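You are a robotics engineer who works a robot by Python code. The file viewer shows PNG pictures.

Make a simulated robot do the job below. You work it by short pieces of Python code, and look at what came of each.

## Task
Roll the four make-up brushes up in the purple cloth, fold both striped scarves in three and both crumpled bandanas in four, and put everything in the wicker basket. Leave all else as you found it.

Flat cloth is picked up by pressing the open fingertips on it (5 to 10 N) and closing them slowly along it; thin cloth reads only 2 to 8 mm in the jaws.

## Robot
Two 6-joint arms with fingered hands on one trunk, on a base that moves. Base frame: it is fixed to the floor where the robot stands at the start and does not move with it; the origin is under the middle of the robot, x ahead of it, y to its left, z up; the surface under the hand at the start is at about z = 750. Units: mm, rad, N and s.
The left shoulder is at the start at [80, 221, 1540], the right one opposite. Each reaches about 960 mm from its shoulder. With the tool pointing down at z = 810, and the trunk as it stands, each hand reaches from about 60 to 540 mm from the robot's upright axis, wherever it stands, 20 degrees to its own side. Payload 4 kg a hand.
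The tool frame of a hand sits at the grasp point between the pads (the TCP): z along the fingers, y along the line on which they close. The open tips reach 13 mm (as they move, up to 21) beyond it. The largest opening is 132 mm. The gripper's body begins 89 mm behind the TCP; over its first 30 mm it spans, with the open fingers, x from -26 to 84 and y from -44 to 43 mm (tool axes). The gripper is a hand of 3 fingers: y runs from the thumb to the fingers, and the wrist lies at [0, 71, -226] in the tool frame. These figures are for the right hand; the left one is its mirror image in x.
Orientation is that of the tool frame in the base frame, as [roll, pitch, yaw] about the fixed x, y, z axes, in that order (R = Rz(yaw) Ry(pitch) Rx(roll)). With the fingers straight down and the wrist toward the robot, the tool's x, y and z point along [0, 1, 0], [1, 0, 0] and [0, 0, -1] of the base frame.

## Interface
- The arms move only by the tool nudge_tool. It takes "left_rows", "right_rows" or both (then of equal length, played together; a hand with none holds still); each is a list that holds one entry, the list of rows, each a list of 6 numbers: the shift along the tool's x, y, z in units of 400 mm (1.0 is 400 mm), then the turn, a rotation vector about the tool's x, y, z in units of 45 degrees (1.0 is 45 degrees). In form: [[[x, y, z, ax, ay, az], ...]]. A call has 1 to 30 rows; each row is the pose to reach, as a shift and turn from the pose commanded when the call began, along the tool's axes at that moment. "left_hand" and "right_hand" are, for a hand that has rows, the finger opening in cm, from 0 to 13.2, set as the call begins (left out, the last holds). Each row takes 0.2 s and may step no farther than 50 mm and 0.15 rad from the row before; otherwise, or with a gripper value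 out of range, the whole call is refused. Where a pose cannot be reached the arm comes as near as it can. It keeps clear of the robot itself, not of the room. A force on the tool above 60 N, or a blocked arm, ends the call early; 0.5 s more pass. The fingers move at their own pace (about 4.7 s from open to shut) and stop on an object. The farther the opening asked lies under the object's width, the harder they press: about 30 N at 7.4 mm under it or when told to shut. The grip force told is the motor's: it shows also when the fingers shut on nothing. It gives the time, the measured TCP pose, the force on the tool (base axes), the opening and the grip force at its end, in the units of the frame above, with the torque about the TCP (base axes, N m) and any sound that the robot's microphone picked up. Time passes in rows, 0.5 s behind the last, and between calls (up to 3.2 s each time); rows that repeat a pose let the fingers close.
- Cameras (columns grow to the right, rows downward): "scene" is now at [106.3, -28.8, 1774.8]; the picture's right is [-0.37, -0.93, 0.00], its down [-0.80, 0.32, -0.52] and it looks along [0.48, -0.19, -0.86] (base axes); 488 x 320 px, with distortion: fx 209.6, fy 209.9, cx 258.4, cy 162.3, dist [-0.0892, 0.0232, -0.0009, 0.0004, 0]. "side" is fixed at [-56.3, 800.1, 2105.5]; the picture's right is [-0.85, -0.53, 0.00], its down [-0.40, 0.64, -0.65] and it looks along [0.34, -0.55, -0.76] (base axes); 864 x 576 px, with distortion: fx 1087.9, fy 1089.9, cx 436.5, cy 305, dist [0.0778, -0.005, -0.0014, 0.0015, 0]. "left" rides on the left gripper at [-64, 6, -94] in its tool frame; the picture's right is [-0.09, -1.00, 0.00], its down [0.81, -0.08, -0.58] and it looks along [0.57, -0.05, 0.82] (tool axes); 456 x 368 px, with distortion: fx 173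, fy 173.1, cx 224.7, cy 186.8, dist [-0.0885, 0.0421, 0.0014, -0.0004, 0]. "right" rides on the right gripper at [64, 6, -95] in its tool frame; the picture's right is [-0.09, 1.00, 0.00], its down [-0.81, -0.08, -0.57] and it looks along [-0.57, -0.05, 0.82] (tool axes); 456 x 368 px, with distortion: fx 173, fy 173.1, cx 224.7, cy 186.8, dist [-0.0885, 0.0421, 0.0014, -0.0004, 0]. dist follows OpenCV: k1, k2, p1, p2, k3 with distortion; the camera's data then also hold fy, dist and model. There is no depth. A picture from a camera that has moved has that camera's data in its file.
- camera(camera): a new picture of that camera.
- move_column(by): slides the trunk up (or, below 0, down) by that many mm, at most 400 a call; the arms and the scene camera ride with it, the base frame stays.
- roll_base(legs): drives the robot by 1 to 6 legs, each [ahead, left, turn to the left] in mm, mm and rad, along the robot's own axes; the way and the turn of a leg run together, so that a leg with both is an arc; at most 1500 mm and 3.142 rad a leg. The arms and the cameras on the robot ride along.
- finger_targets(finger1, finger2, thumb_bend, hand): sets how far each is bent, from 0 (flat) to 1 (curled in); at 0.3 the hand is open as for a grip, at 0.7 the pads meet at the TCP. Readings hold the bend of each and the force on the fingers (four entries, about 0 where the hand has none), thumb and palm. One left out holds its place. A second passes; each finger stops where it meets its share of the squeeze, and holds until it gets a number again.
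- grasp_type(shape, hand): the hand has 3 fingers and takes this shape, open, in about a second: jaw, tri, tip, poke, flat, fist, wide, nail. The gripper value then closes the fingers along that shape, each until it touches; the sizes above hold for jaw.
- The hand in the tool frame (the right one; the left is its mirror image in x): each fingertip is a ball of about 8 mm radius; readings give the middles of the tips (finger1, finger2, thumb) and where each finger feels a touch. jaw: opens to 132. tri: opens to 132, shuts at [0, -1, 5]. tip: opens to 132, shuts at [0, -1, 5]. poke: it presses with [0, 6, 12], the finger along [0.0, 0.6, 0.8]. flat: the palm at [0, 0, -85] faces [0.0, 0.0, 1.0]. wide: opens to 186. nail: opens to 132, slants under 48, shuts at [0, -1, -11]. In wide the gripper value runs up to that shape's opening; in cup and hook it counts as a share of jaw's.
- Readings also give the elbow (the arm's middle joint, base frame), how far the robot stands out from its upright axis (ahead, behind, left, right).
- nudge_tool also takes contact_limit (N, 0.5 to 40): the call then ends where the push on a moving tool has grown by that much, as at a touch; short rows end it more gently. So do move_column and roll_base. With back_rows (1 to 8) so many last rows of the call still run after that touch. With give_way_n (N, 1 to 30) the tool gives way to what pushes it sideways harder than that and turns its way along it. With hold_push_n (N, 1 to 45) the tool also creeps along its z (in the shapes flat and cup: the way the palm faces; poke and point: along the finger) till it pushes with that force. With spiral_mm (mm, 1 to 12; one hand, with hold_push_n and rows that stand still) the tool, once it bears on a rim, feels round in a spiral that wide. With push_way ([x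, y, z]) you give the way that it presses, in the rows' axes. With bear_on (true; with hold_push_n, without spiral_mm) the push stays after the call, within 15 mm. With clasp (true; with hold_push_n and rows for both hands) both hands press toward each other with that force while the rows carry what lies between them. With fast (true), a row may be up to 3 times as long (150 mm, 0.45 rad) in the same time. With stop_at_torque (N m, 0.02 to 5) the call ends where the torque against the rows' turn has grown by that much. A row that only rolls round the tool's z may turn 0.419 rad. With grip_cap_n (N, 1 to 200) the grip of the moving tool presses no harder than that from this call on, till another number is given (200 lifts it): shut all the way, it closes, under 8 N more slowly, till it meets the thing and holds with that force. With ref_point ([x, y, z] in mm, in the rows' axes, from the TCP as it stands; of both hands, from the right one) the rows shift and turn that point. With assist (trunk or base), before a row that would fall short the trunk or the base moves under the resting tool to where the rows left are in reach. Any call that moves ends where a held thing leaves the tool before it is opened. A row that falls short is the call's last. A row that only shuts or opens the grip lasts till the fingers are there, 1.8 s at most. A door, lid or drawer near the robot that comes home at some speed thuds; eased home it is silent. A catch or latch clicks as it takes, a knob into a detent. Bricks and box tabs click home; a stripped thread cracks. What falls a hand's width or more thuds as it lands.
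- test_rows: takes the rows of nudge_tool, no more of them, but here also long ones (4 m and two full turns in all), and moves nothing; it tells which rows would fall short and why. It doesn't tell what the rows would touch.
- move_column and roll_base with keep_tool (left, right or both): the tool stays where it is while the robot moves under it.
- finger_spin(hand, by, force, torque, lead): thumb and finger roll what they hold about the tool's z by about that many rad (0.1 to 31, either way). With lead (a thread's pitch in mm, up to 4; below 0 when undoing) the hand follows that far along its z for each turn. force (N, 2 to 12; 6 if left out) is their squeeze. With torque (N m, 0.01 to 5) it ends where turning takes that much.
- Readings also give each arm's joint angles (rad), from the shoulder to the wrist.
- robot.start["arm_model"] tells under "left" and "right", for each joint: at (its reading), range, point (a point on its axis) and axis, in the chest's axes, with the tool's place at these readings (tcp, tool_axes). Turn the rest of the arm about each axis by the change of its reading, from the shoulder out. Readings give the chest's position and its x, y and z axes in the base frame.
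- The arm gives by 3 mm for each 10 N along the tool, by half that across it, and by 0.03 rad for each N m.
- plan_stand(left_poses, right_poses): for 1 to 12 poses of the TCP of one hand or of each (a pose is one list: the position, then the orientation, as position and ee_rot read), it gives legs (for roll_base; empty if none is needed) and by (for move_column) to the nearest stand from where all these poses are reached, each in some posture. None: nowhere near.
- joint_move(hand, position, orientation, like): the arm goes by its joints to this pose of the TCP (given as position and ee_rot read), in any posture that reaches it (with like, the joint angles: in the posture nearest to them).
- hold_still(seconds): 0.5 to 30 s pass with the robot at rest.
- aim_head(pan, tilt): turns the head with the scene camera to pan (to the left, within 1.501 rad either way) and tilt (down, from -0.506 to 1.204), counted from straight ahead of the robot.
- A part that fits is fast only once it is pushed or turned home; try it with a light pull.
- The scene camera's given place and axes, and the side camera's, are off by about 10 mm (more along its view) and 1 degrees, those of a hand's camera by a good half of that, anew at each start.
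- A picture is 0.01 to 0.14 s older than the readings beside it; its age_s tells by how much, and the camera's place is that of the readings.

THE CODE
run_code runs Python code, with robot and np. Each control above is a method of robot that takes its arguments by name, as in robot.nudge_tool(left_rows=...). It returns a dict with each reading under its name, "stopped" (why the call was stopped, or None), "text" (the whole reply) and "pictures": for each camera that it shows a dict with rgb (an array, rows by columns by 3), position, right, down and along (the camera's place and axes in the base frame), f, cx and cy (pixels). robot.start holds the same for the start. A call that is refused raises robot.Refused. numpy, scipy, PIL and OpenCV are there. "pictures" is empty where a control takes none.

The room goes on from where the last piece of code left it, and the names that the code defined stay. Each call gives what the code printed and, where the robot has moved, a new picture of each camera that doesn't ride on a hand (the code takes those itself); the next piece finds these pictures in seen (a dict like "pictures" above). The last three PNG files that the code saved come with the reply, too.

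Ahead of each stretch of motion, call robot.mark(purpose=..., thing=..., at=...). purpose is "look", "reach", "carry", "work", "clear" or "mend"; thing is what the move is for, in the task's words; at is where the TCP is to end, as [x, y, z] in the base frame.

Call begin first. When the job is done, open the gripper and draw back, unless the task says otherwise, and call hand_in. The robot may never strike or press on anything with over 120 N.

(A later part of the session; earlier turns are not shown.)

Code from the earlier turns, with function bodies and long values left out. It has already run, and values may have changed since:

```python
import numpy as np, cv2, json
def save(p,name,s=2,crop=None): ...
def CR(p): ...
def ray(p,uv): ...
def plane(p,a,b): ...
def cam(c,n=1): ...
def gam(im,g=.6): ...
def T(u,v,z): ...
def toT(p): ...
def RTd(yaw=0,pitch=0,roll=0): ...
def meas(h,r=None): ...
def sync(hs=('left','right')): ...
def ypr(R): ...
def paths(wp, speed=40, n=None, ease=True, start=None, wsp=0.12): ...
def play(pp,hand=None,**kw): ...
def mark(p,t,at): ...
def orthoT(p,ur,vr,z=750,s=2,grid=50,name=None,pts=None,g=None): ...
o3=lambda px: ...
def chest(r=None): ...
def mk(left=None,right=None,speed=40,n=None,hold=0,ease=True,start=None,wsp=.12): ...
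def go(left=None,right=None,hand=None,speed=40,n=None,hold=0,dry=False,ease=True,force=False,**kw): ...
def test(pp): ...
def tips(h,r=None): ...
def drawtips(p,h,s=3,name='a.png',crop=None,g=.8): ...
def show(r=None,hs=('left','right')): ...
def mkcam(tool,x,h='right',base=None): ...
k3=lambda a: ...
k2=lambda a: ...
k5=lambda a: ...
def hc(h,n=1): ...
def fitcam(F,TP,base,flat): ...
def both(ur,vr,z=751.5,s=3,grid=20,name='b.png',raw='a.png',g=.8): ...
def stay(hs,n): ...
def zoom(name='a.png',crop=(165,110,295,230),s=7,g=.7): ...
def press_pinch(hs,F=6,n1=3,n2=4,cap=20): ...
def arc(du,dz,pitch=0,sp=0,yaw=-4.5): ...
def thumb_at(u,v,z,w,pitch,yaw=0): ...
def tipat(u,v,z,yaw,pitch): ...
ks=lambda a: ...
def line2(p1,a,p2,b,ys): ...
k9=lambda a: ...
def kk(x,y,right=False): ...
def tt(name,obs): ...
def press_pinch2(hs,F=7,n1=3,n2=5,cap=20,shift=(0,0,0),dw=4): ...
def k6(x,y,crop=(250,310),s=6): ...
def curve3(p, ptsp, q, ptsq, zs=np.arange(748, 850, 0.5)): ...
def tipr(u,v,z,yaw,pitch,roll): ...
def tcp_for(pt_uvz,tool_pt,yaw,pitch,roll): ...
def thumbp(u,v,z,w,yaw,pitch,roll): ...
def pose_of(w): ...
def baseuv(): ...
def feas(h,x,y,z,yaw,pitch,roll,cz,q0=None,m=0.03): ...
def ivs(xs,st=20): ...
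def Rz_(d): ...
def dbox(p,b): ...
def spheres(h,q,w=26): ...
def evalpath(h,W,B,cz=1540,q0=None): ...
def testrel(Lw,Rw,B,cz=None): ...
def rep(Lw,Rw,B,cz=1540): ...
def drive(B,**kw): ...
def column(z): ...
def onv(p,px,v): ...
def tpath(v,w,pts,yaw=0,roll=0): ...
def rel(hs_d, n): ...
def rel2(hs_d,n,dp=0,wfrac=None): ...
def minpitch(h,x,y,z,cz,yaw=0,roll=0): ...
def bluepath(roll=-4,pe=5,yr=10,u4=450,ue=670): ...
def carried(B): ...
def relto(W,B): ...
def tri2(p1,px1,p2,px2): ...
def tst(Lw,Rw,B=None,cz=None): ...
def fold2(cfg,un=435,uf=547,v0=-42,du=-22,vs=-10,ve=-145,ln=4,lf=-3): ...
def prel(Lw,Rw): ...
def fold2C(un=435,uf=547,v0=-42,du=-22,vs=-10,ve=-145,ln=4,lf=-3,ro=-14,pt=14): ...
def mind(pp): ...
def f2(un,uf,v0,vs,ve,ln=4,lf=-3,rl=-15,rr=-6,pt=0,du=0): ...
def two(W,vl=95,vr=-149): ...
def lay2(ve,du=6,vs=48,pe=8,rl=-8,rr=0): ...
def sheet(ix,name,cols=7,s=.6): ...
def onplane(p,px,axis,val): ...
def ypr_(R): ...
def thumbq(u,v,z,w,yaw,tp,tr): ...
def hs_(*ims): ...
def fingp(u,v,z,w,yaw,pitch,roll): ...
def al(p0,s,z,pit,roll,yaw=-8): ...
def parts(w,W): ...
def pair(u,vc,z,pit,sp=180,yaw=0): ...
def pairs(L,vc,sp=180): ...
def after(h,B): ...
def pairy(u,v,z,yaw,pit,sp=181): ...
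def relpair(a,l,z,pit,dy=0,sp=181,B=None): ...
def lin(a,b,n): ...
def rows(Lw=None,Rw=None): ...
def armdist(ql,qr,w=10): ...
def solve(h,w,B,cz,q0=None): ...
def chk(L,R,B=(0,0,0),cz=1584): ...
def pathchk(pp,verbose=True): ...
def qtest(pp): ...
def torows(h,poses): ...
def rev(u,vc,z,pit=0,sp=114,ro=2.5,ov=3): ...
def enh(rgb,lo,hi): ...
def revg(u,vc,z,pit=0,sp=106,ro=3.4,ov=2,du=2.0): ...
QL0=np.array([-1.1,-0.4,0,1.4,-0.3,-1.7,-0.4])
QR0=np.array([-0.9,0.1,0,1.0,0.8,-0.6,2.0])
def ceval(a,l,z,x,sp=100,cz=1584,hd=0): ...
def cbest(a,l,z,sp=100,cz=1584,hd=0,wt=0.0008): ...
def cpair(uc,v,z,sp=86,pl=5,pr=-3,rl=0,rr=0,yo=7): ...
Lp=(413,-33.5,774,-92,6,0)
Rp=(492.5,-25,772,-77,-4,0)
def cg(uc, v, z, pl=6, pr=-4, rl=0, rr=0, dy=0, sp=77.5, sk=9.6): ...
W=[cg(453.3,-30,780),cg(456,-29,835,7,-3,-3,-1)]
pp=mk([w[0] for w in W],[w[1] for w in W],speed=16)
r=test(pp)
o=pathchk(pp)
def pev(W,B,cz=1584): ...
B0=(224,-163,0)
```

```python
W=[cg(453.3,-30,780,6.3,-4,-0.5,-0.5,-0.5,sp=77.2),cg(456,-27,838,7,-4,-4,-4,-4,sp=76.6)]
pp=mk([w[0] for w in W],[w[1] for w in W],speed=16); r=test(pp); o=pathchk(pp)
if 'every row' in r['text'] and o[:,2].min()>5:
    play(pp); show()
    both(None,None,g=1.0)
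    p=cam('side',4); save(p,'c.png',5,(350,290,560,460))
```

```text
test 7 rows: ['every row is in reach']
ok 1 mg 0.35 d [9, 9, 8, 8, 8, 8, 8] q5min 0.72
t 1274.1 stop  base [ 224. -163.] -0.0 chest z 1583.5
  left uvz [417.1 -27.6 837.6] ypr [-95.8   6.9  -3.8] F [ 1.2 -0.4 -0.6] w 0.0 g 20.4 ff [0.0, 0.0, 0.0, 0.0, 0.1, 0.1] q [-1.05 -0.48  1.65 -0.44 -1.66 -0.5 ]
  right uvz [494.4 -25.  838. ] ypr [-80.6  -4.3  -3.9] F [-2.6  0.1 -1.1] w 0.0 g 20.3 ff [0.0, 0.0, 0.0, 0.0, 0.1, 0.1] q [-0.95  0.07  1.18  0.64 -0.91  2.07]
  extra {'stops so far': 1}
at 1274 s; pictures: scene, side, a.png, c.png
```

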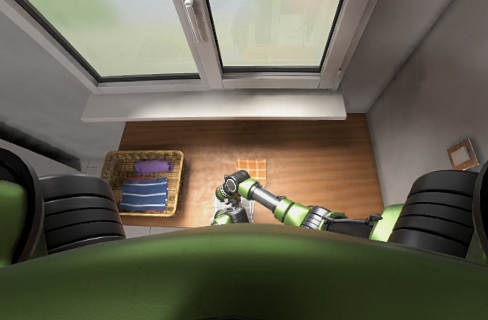

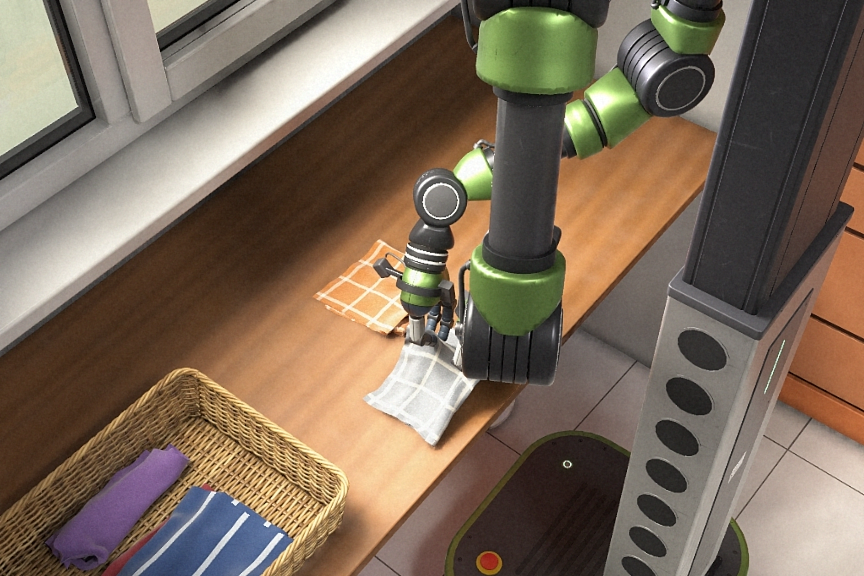

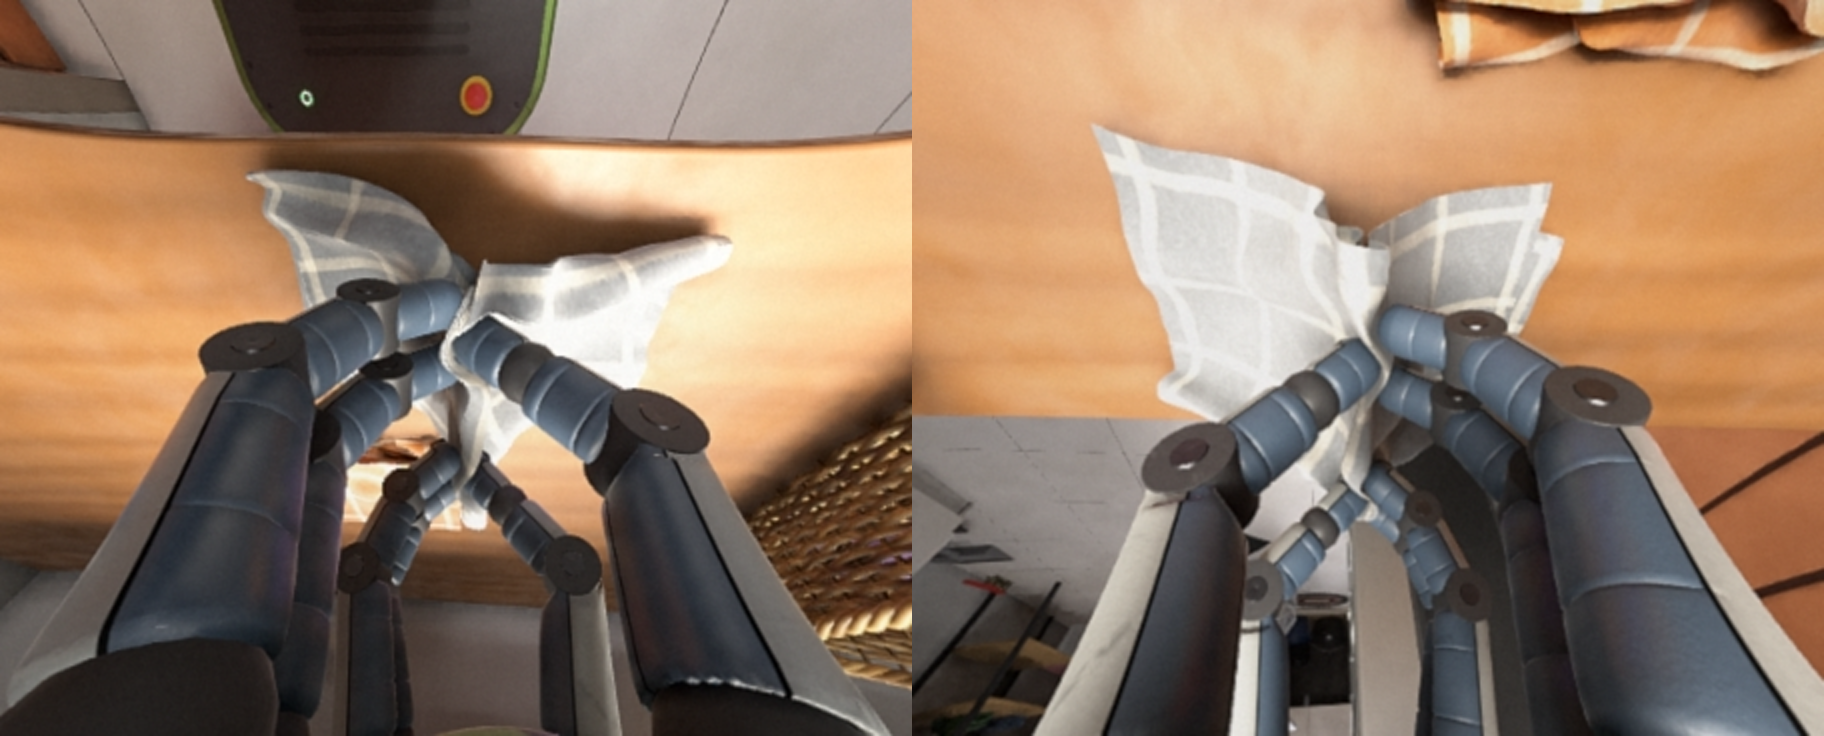

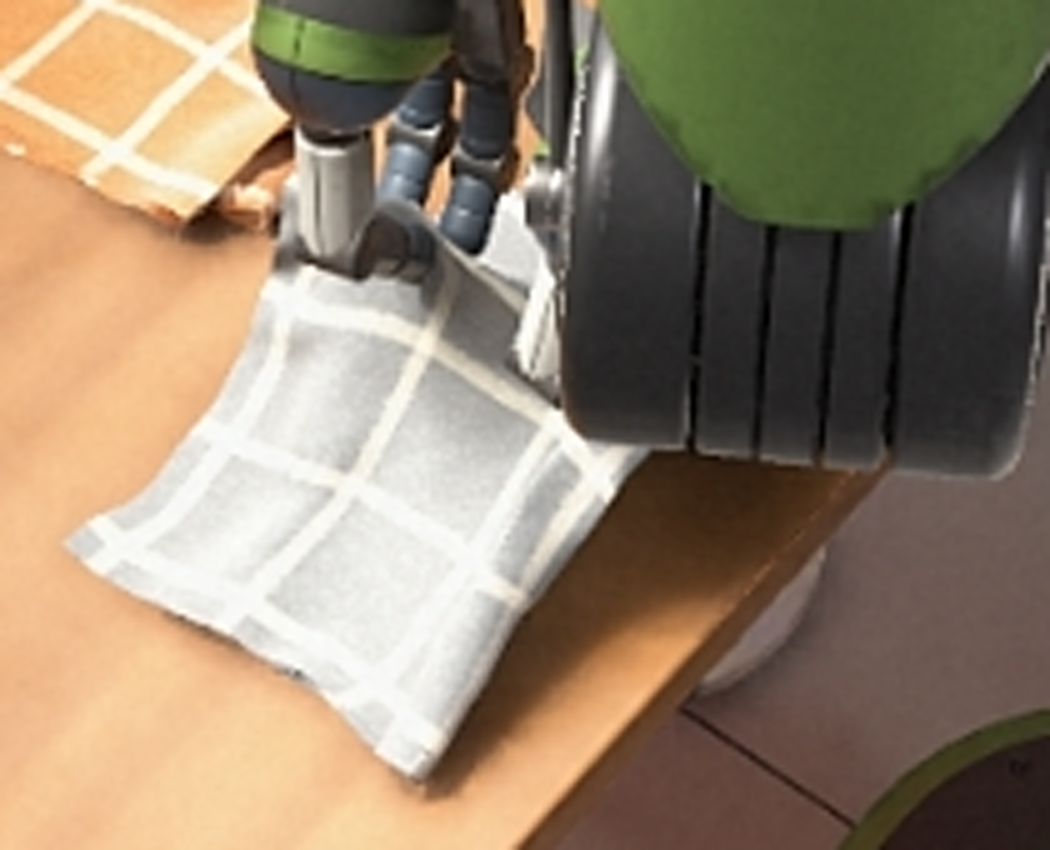

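```python
W=[cg(462,-22,900,8,-3.5,-6,-6,-6,sp=75.2),cg(475,5,960,9,-2.5,-8,-8,-6,sp=75),cg(485,55,1020,9.3,-2.2,-8,-8,-6,sp=75)]
pp=mk([w[0] for w in W],[w[1] for w in W],speed=20); r=test(pp); o=pathchk(pp)
if 'every row' in r['text'] and o[:,2].min()>5:
    play(pp); show()
    both(None,None,g=.9)
    p=cam('side',4); save(p,'c.png',4,(280,200,540,440))
```

```text
test 12 rows: ['every row is in reach']
ok 1 mg 0.23 d [8, 8, 8, 9, 9, 10, 10, 10, 10, 10, 10, 10] q5min 0.93
t 1277.0 stop  base [ 224. -163.] -0.0 chest z 1583.5
  left uvz [ 446.5   56.2 1019.4] ypr [-98.3   9.2  -8.4] F [-0.2 -1.4 -0.4] w 0.0 g 20.7 ff [0.0, 0.0, 0.0, 0.1, 0.1, 0.0] q [-0.38 -0.78  2.34 -0.6  -1.56 -1.25]
  right uvz [ 523.    55.4 1019.1] ypr [-83.   -2.2  -8.1] F [-2.  -0.5  0. ] w 0.0 g 20.1 ff [0.0, 0.0, 0.0, 0.0, 0.1, 0.1] q [-1.04  0.23  1.52  0.38 -1.33  2.5 ]
  extra {'stops so far': 1}
at 1278 s; pictures: scene, side, a.png, c.png
```

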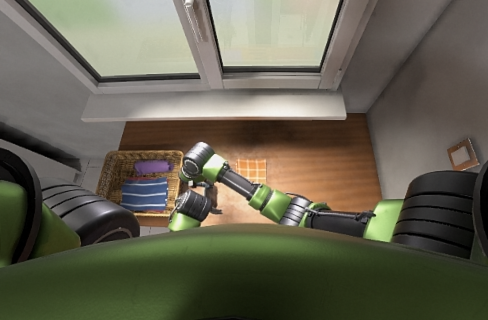

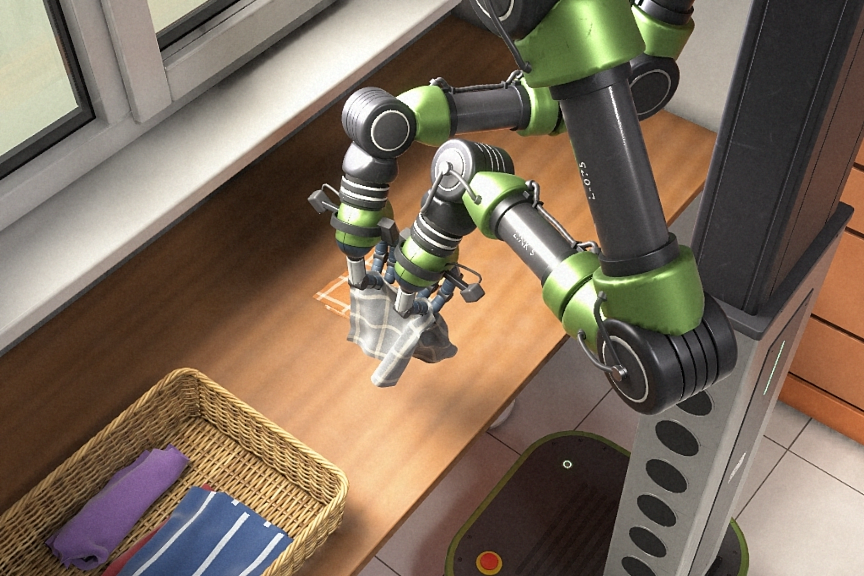

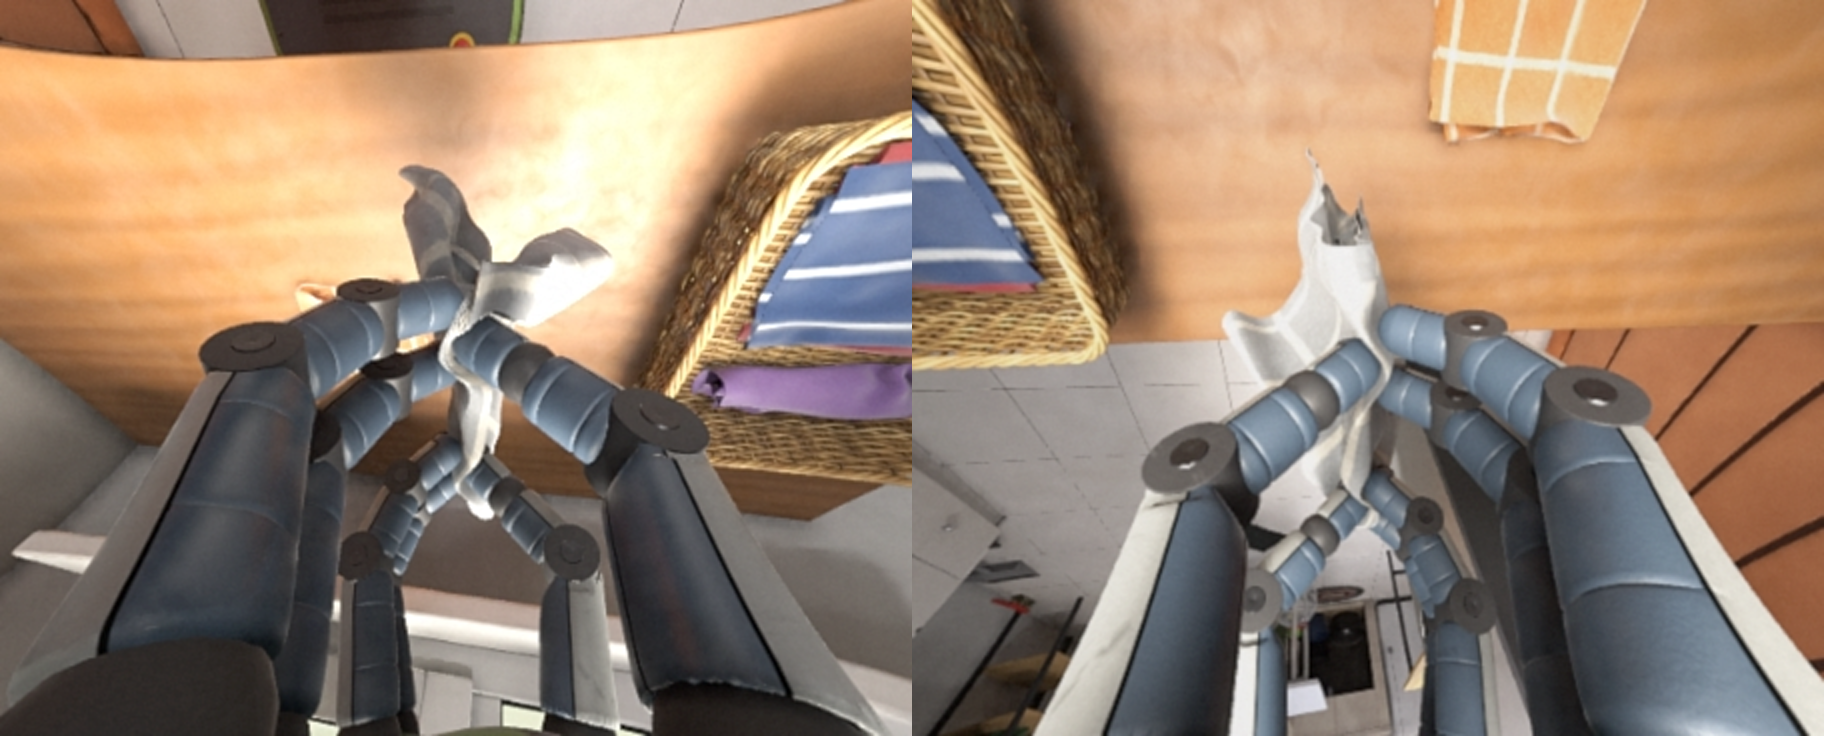

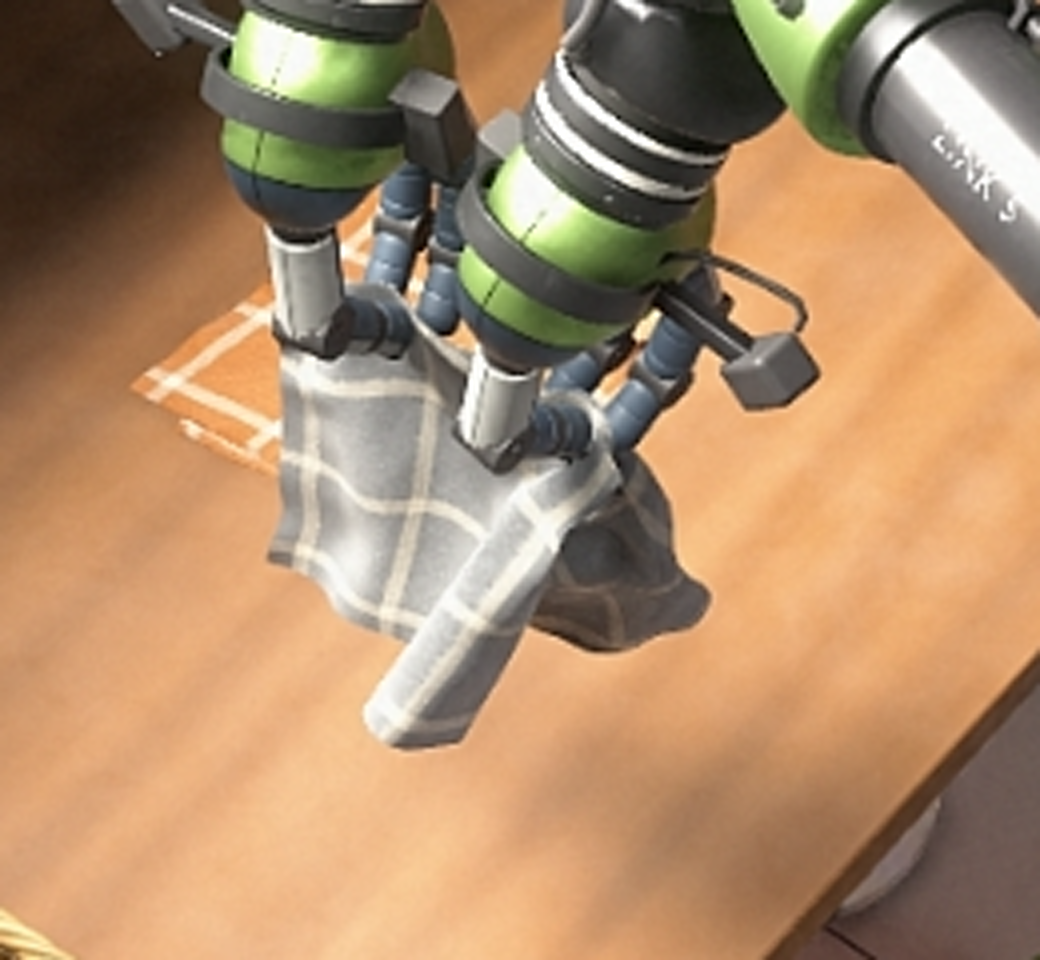

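```python
def tri(obs):
    A=np.zeros((3,3));b=np.zeros(3)
    for p,px in obs:
        o=toT(p['position']); d=toT(ray(p,px)[0]); d/=np.linalg.norm(d); M=np.eye(3)-np.outer(d,d); A+=M;b+=M@o
    x=np.linalg.solve(A,b); res=[np.linalg.norm(np.cross(x-toT(p['position']),toT(ray(p,px)[0])/np.linalg.norm(ray(p,px)[0]))) for p,px in obs]
    return np.round(x),np.round(res,1)
ps=cam('side',4); l=hc('left',4); r_=hc('right',4)
sp_=lambda x,y:(280+x/4,200+y/4)
print('left tube end',tri([(ps,sp_(375,715)),(l,(305,130)),(r_,(157,159))]))
print('right tube end',tri([(ps,sp_(705,600)),(l,(203,85))]))
print('far corner',tri([(ps,sp_(272,555)),(r_,(199,76))]))
print(toT(tips('left')).round(),toT(tips('right')).round())
save(ps,'c.png',7,(335,270,470,395))
```

```text
left tube end (array([480., 129., 901.]), array([4.7, 5.7, 1.9]))
right tube end (array([427.,  11., 894.]), array([0.7, 0.7]))
far corner (array([574.,  73., 871.]), array([3.9, 3.9]))
[[ 434.   48. 1015.]
 [ 458.   48. 1017.]
 [ 448.   61. 1016.]] [[ 536.   45. 1016.]
 [ 511.   44. 1015.]
 [ 522.   60. 1015.]]
at 1278 s; pictures: c.png
```

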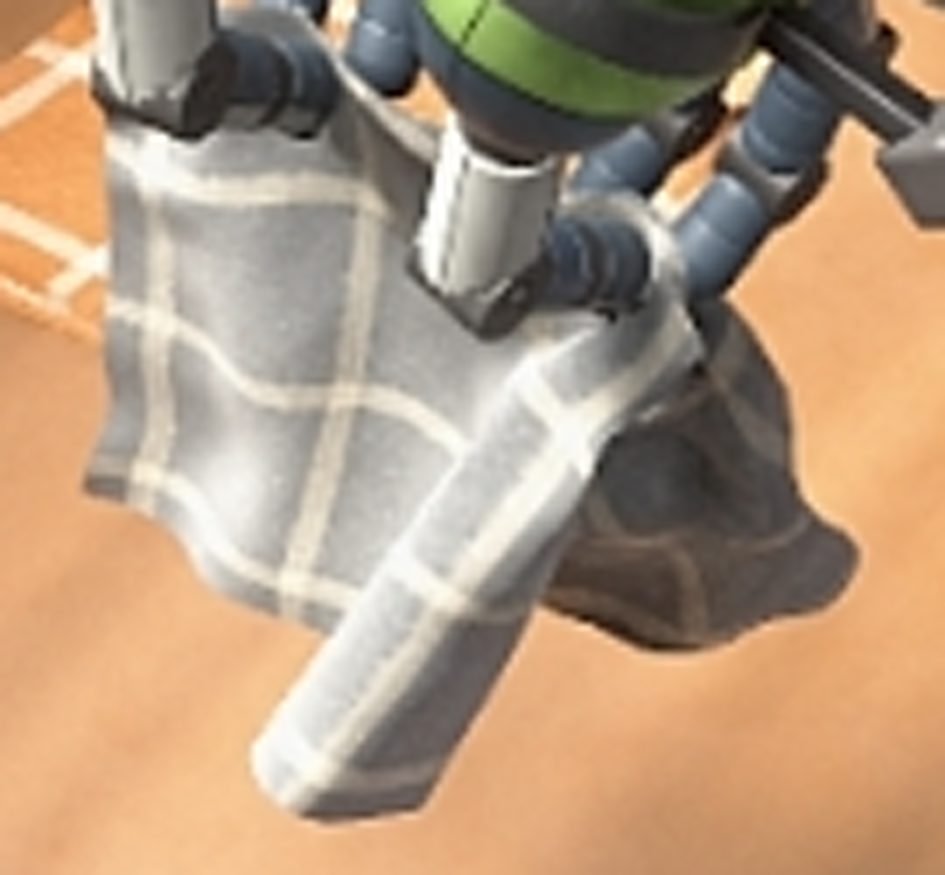

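```python
Bb=(288,232,0)
seqG=[(543,535,985,8,-3,-2,-2),(543,540,930,7,-4,0,0),(543,498,892,7,-4,0,0),(543,450,865,7,-4,2,2),(543,400,835,7,-4,4,4),(543,364,808,7,-4,6,6),(543,345,791,7,-4,7,7)]
WG=[cg(*s,dy=-6,sp=75) for s in seqG]
for s,w in zip(seqG,WG): print(s,pev(w,Bb))
res=tst([w[0] for w in WG],[w[1] for w in WG],Bb); print(res)
if res==['every row is in reach']:
    mark('carry','grey bandana',(543,345,791))
    r=drive(Bb); show(); print(r['stands out'])
    both(None,None,g=.8)
```

```text
(543, 535, 985, 8, -3, -2, -2) (np.float64(0.35), np.float64(0.56), 9, 'body-body', np.float64(1.05))
(543, 540, 930, 7, -4, 0, 0) (np.float64(0.44), np.float64(0.7), 9, 'body-body', np.float64(0.87))
(543, 498, 892, 7, -4, 0, 0) (np.float64(0.49), np.float64(0.8), 9, 'body-body', np.float64(0.83))
(543, 450, 865, 7, -4, 2, 2) (np.float64(0.46), np.float64(0.88), 9, 'body-body', np.float64(0.82))
(543, 400, 835, 7, -4, 4, 4) (np.float64(0.32), np.float64(0.97), 8, 'wr-fa2', np.float64(0.81))
(543, 364, 808, 7, -4, 6, 6) (np.float64(0.28), np.float64(0.98), 4, 'wr-fa2', np.float64(0.8))
(543, 345, 791, 7, -4, 7, 7) (np.float64(0.29), np.float64(0.93), 3, 'wr-fa2', np.float64(0.79))
['every row is in reach']
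t 1280.5 stop  base [289. 229.] -0.3 chest z 1583.4
  left uvz [ 511.4  455.  1018.7] ypr [-98.3   9.1  -8.4] F [-0.3 -0.9  0.4] w 0.0 g 19.6 ff [0.0, 0.0, 0.0, 0.1, 0.0, 0.1] q [-0.39 -0.78  2.34 -0.6  -1.57 -1.24]
  right uvz [ 588.   454.1 1019.2] ypr [-83.   -2.2  -8.1] F [-2.   0.1  0.8] w 0.0 g 20.2 ff [0.1, 0.0, 0.0, 0.0, 0.1, 0.0] q [-1.03  0.23  1.53  0.38 -1.33  2.49]
  extra {'stops so far': 1}
[400.0, 290.0, 390.0, 310.0]
at 1281 s; pictures: scene, side, a.png
```

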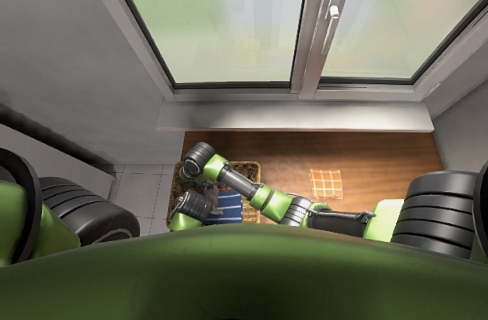

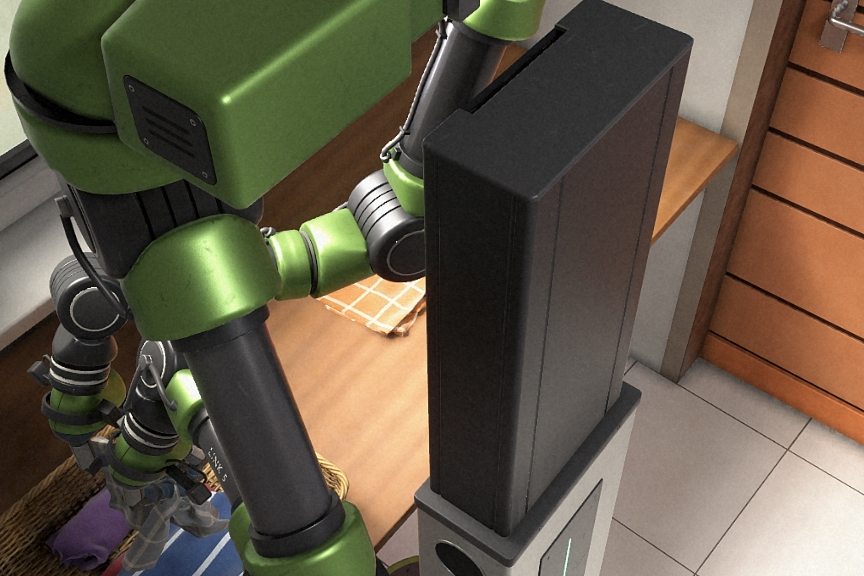

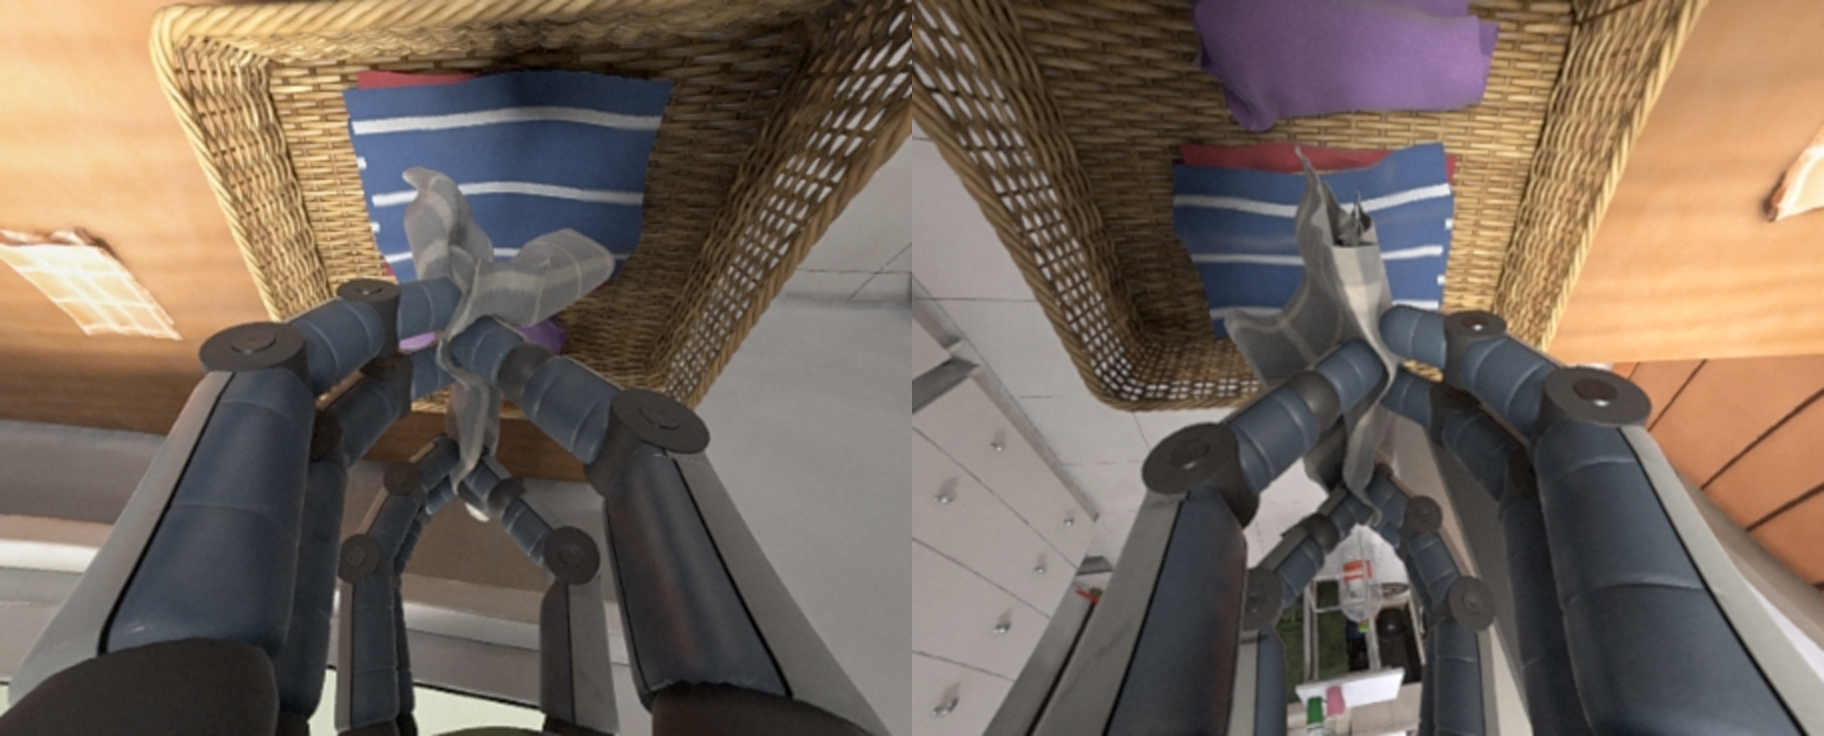

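```python
seqG=[(543,530,975,8,-3,-2,-2),(543,535,928,7,-4,0,0),(543,498,893,7,-4,0,0),(543,450,866,7,-4,1,2),(543,405,838,7.3,-4,1,4)]
WG=[cg(*s,dy=-6,sp=75) for s in seqG]
pp=mk([w[0] for w in WG],[w[1] for w in WG],speed=17); r=test(pp); o=pathchk(pp)
if 'every row' in r['text'] and o[:,2].min()>4:
    play(pp); show()
    both(None,None,g=.7)
    p=cam('side',4); save(p,'c.png',4,(60,380,330,576))
```

```text
test 19 rows: ['every row is in reach']
ok 1 mg 0.23 d [10, 10, 9, 9, 9, 9, 9, 9, 9, 9, 9, 9, 9, 9, 9, 9, 9, 9, 9] q5min 0.82
t 1286.0 stop  base [289. 229.] -0.3 chest z 1583.5
  left uvz [505.2 401.9 838.7] ypr [-97.9   7.2   0.9] F [-0.8 -0.3  0.6] w 0.0 g 19.9 ff [0.0, 0.0, 0.0, 0.0, 0.0, 0.0] q [-0.9  -0.47  1.63 -0.58 -1.63 -0.66]
  right uvz [580.4 404.7 838.3] ypr [-83.1  -4.1   3.9] F [-1.6  0.2  0. ] w 0.0 g 20.3 ff [0.0, 0.0, 0.0, 0.0, 0.0, 0.0] q [-0.91  0.12  1.08  0.81 -0.81  1.92]
  extra {'stops so far': 1}
at 1286 s; pictures: scene, side, a.png, c.png
```

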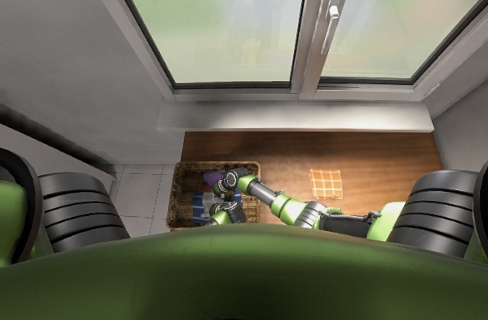

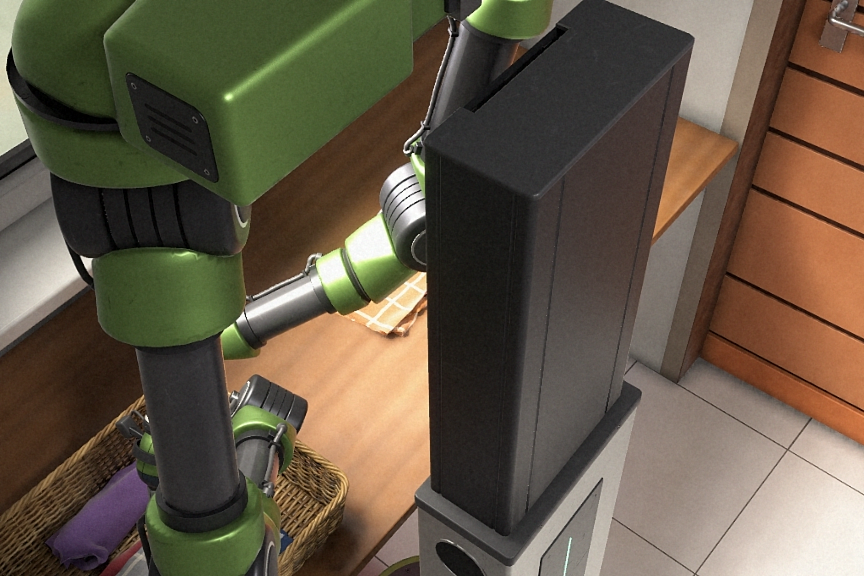

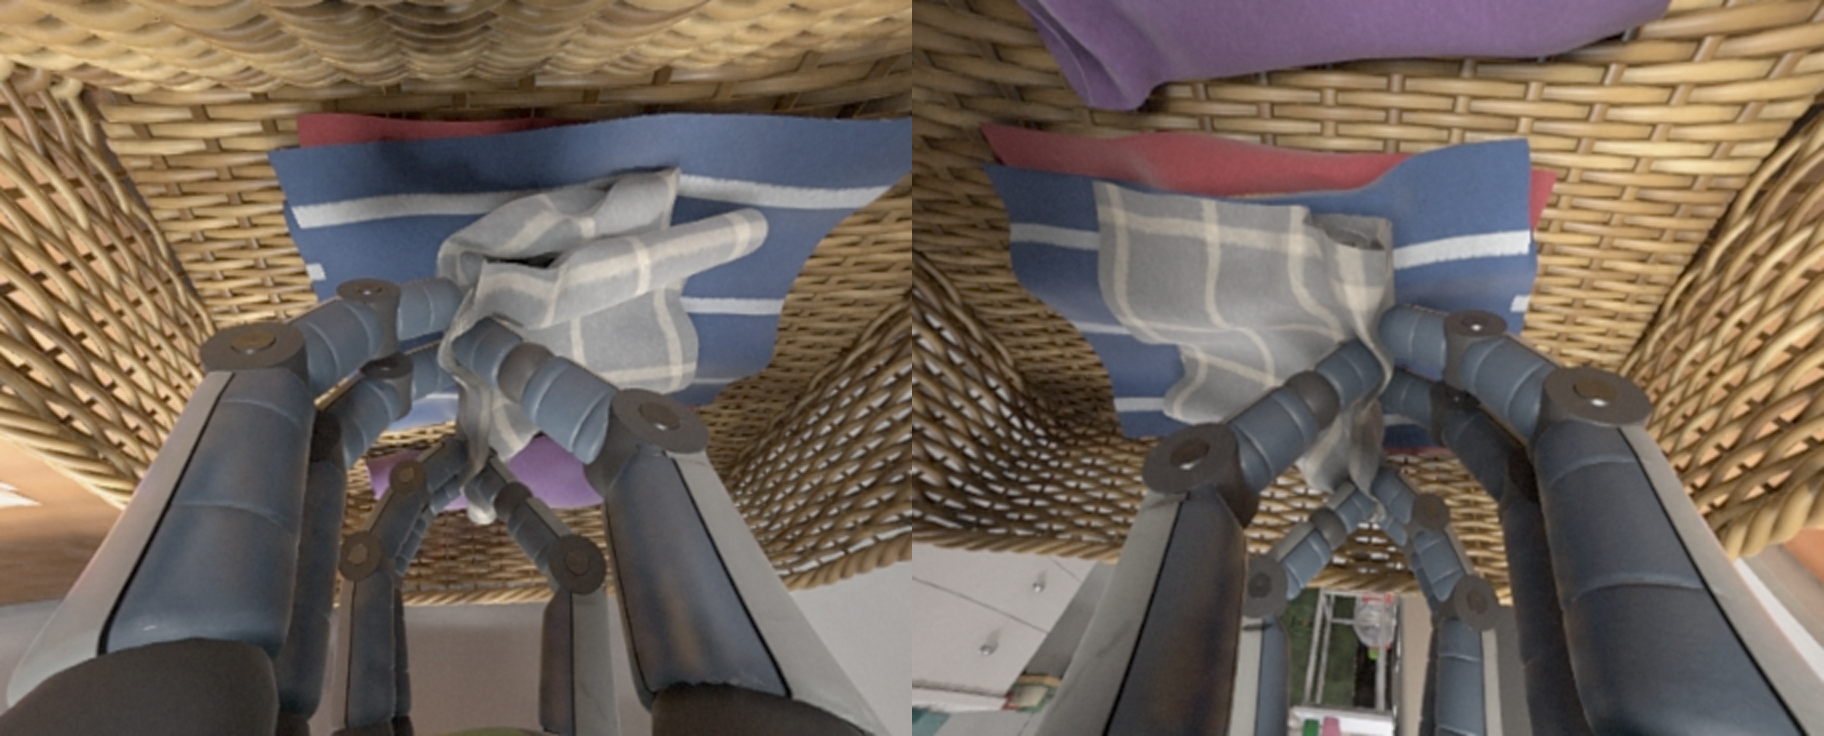

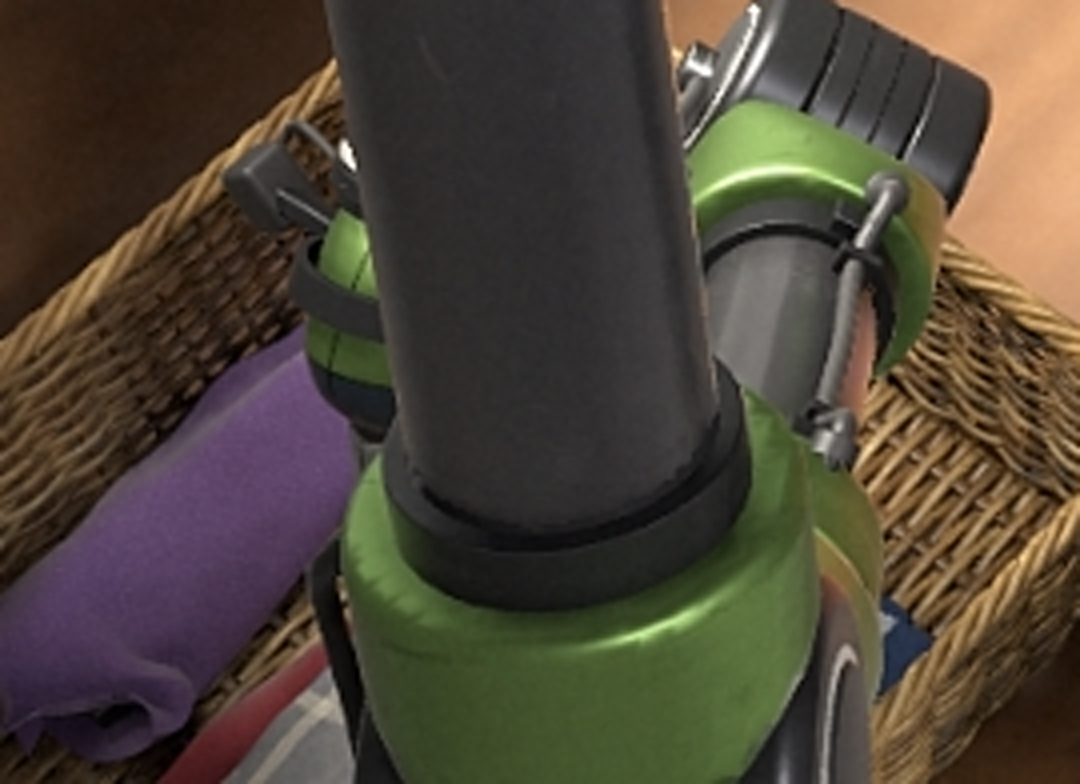

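```python
seqG=[(543,366,809,7.5,-4,3,7),(543,345,792,7.5,-4,4,8)]
WG=[cg(*s,dy=-6,sp=75) for s in seqG]
pp=mk([w[0] for w in WG],[w[1] for w in WG],speed=16); r=test(pp); o=pathchk(pp)
if 'every row' in r['text'] and o[:,2].min()>3:
    play(pp); show()
    both((430,680),((280,540),(280,540)),z=778,s=3,g=.7)
```

```text
test 7 rows: ['every row is in reach']
ok 1 mg 0.33 d [9, 9, 10, 10, 10, 10, 10] q5min 0.8
t 1288.2 stop  base [289. 229.] -0.3 chest z 1583.5
  left uvz [504.8 341.9 792.5] ypr [-98.    7.5   3.9] F [ 0.3 -0.1  0.7] w 0.0 g 20.5 ff [0.1, 0.0, 0.0, 0.0, 0.0, 0.0] q [-1.1  -0.26  1.31 -0.5  -1.69 -0.46]
  right uvz [580.  344.6 792.6] ypr [-82.9  -3.8   8. ] F [-1.  -0.2 -0.4] w 0.0 g 20.1 ff [0.0, 0.0, 0.1, 0.1, 0.0, 0.0] q [-0.78  0.05  1.    1.04 -0.79  1.56]
  extra {'stops so far': 1}
at 1288 s; pictures: scene, side, a.png, b.png
```

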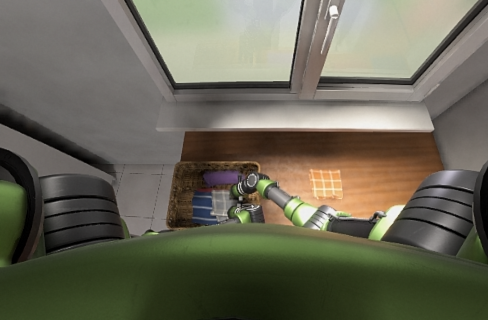

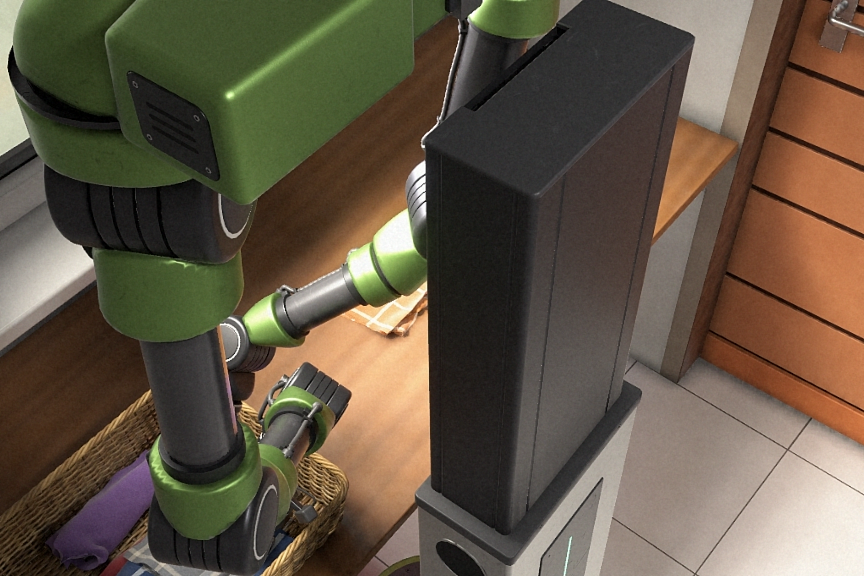

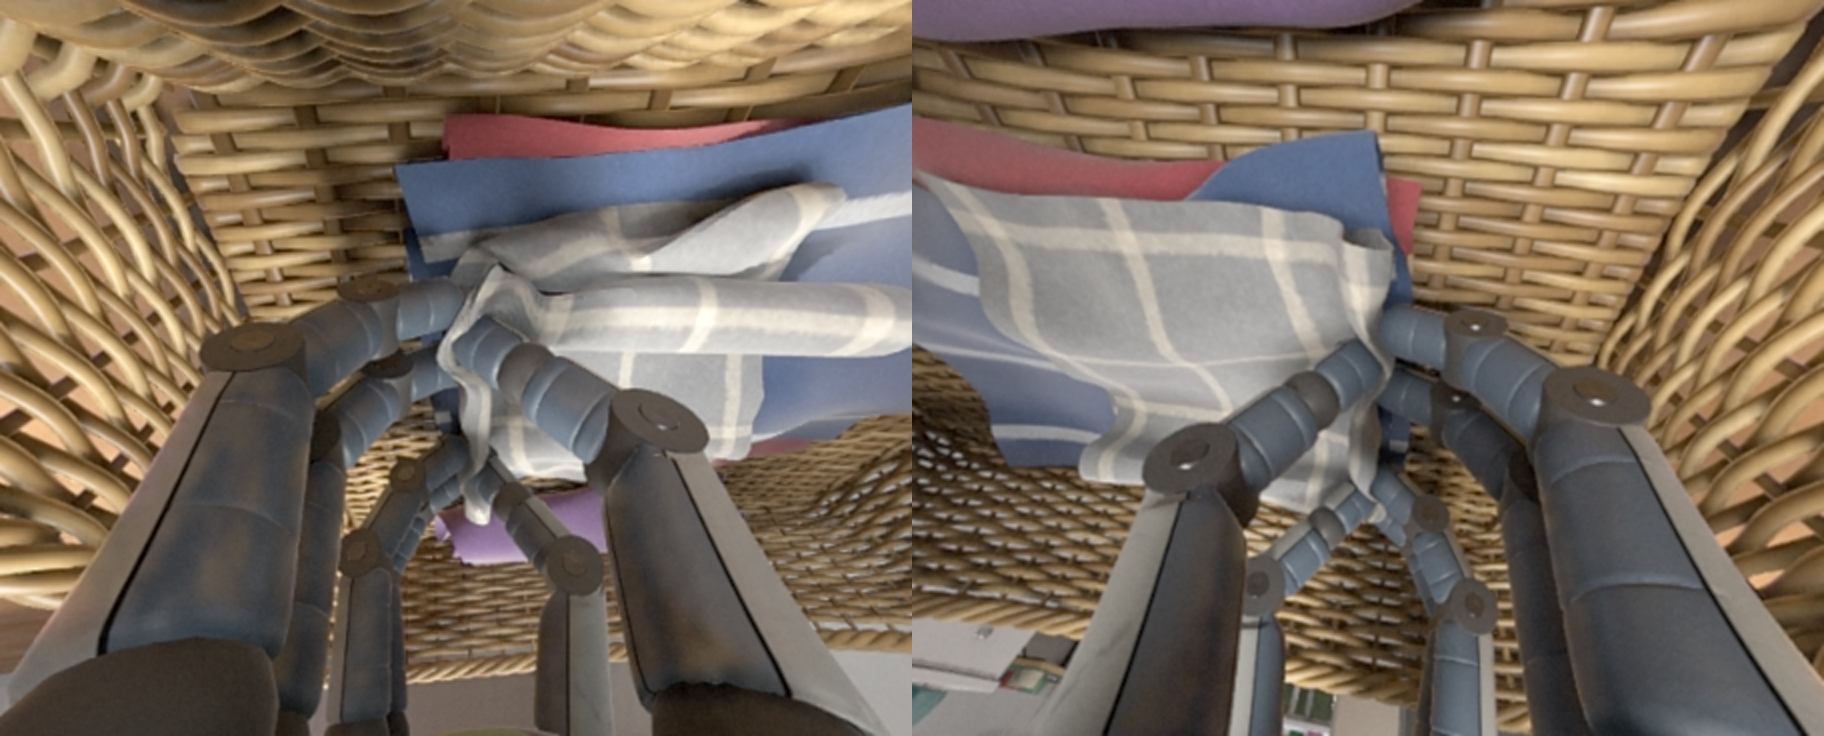

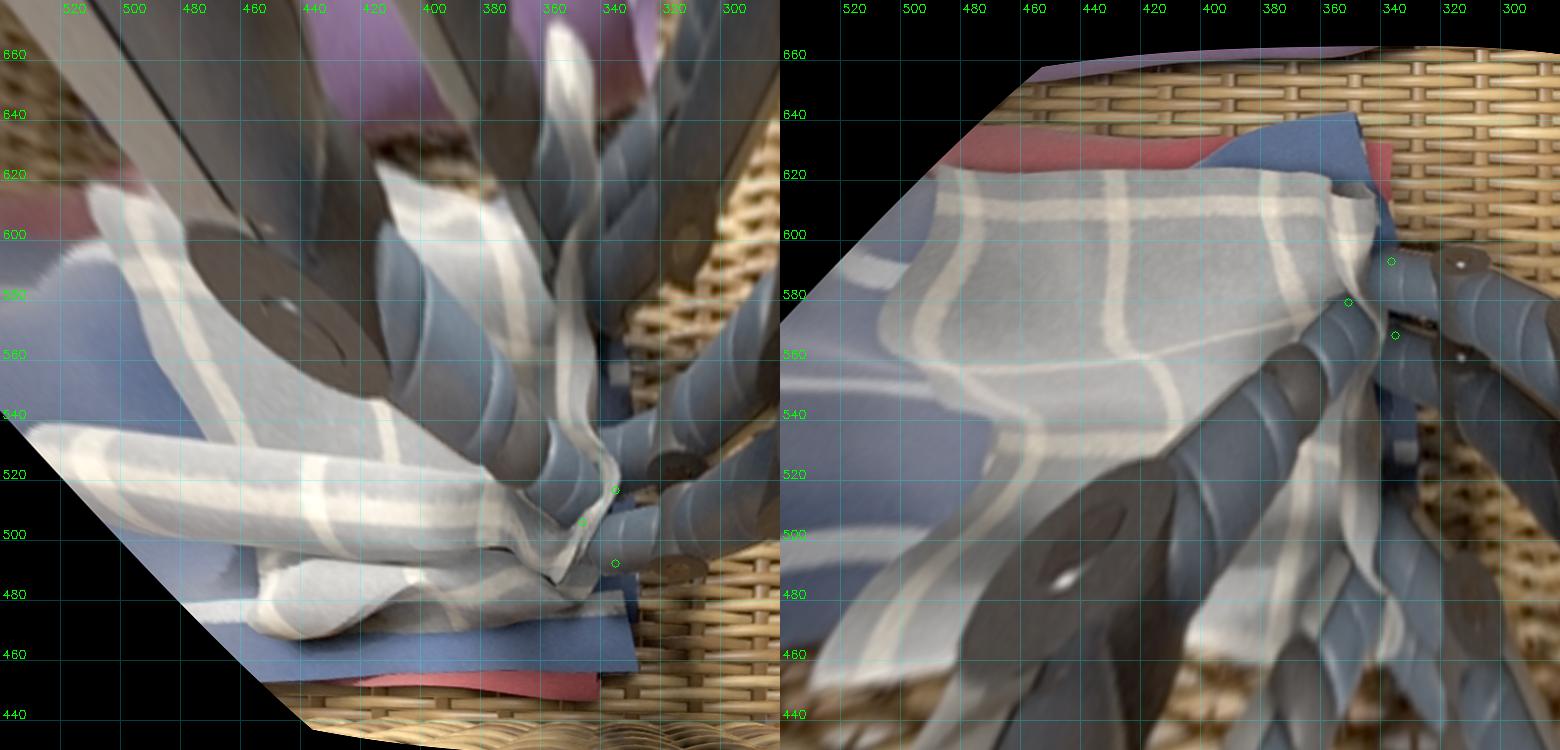

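```python
mark('clear','grey bandana',(543,360,850))
W=[cg(543,344,794,7.5,-4,4,8,dy=-6,sp=75),cg(543,343,797,7.5,-4,4,8,dy=-6,sp=76),cg(543,343,801,7.5,-4,3,7,dy=-6,sp=77),cg(543,344,806,7.5,-4,3,7,dy=-6,sp=78),cg(543,346,816,7.5,-4,2,5,dy=-6,sp=79),cg(543,352,832,7.5,-4,0,3,dy=-6,sp=81),cg(543,360,848,7.5,-4,-1,1,dy=-6,sp=83),cg(543,364,856,7.5,-4,-2,0,dy=-6,sp=84)]
pp=rows([w[0] for w in W],[w[1] for w in W]); r=test(pp); o=pathchk(pp)
if 'every row' in r['text'] and o[:,2].min()>3:
    play(pp,hand={'left':32,'right':32}); show()
    both((430,680),((280,540),(280,540)),z=778,s=3,g=.7)
```

```text
test 8 rows: ['every row is in reach']
ok 1 mg 0.29 d [10, 9, 10, 10, 9, 11, 11, 12] q5min 0.81
t 1290.3 stop  base [289. 229.] -0.3 chest z 1583.5
  left uvz [500.5 362.  856.3] ypr [-97.9   7.5  -1.6] F [-0.4 -1.  -0.7] w 32.1 g 0.0 ff [0.1, 0.0, 0.0, 0.0, 0.0, 0.0] q [-1.02 -0.45  1.68 -0.51 -1.72 -0.59]
  right uvz [584.9 362.6 856.3] ypr [-82.9  -3.8   0. ] F [-0.6 -0.2 -0.2] w 33.6 g 0.1 ff [0.1, 0.1, 0.0, 0.0, 0.1, 0.0] q [-0.86  0.04  1.26  0.69 -0.94  2.01]
  extra {'stops so far': 1}
at 1290 s; pictures: scene, side, a.png, b.png
```

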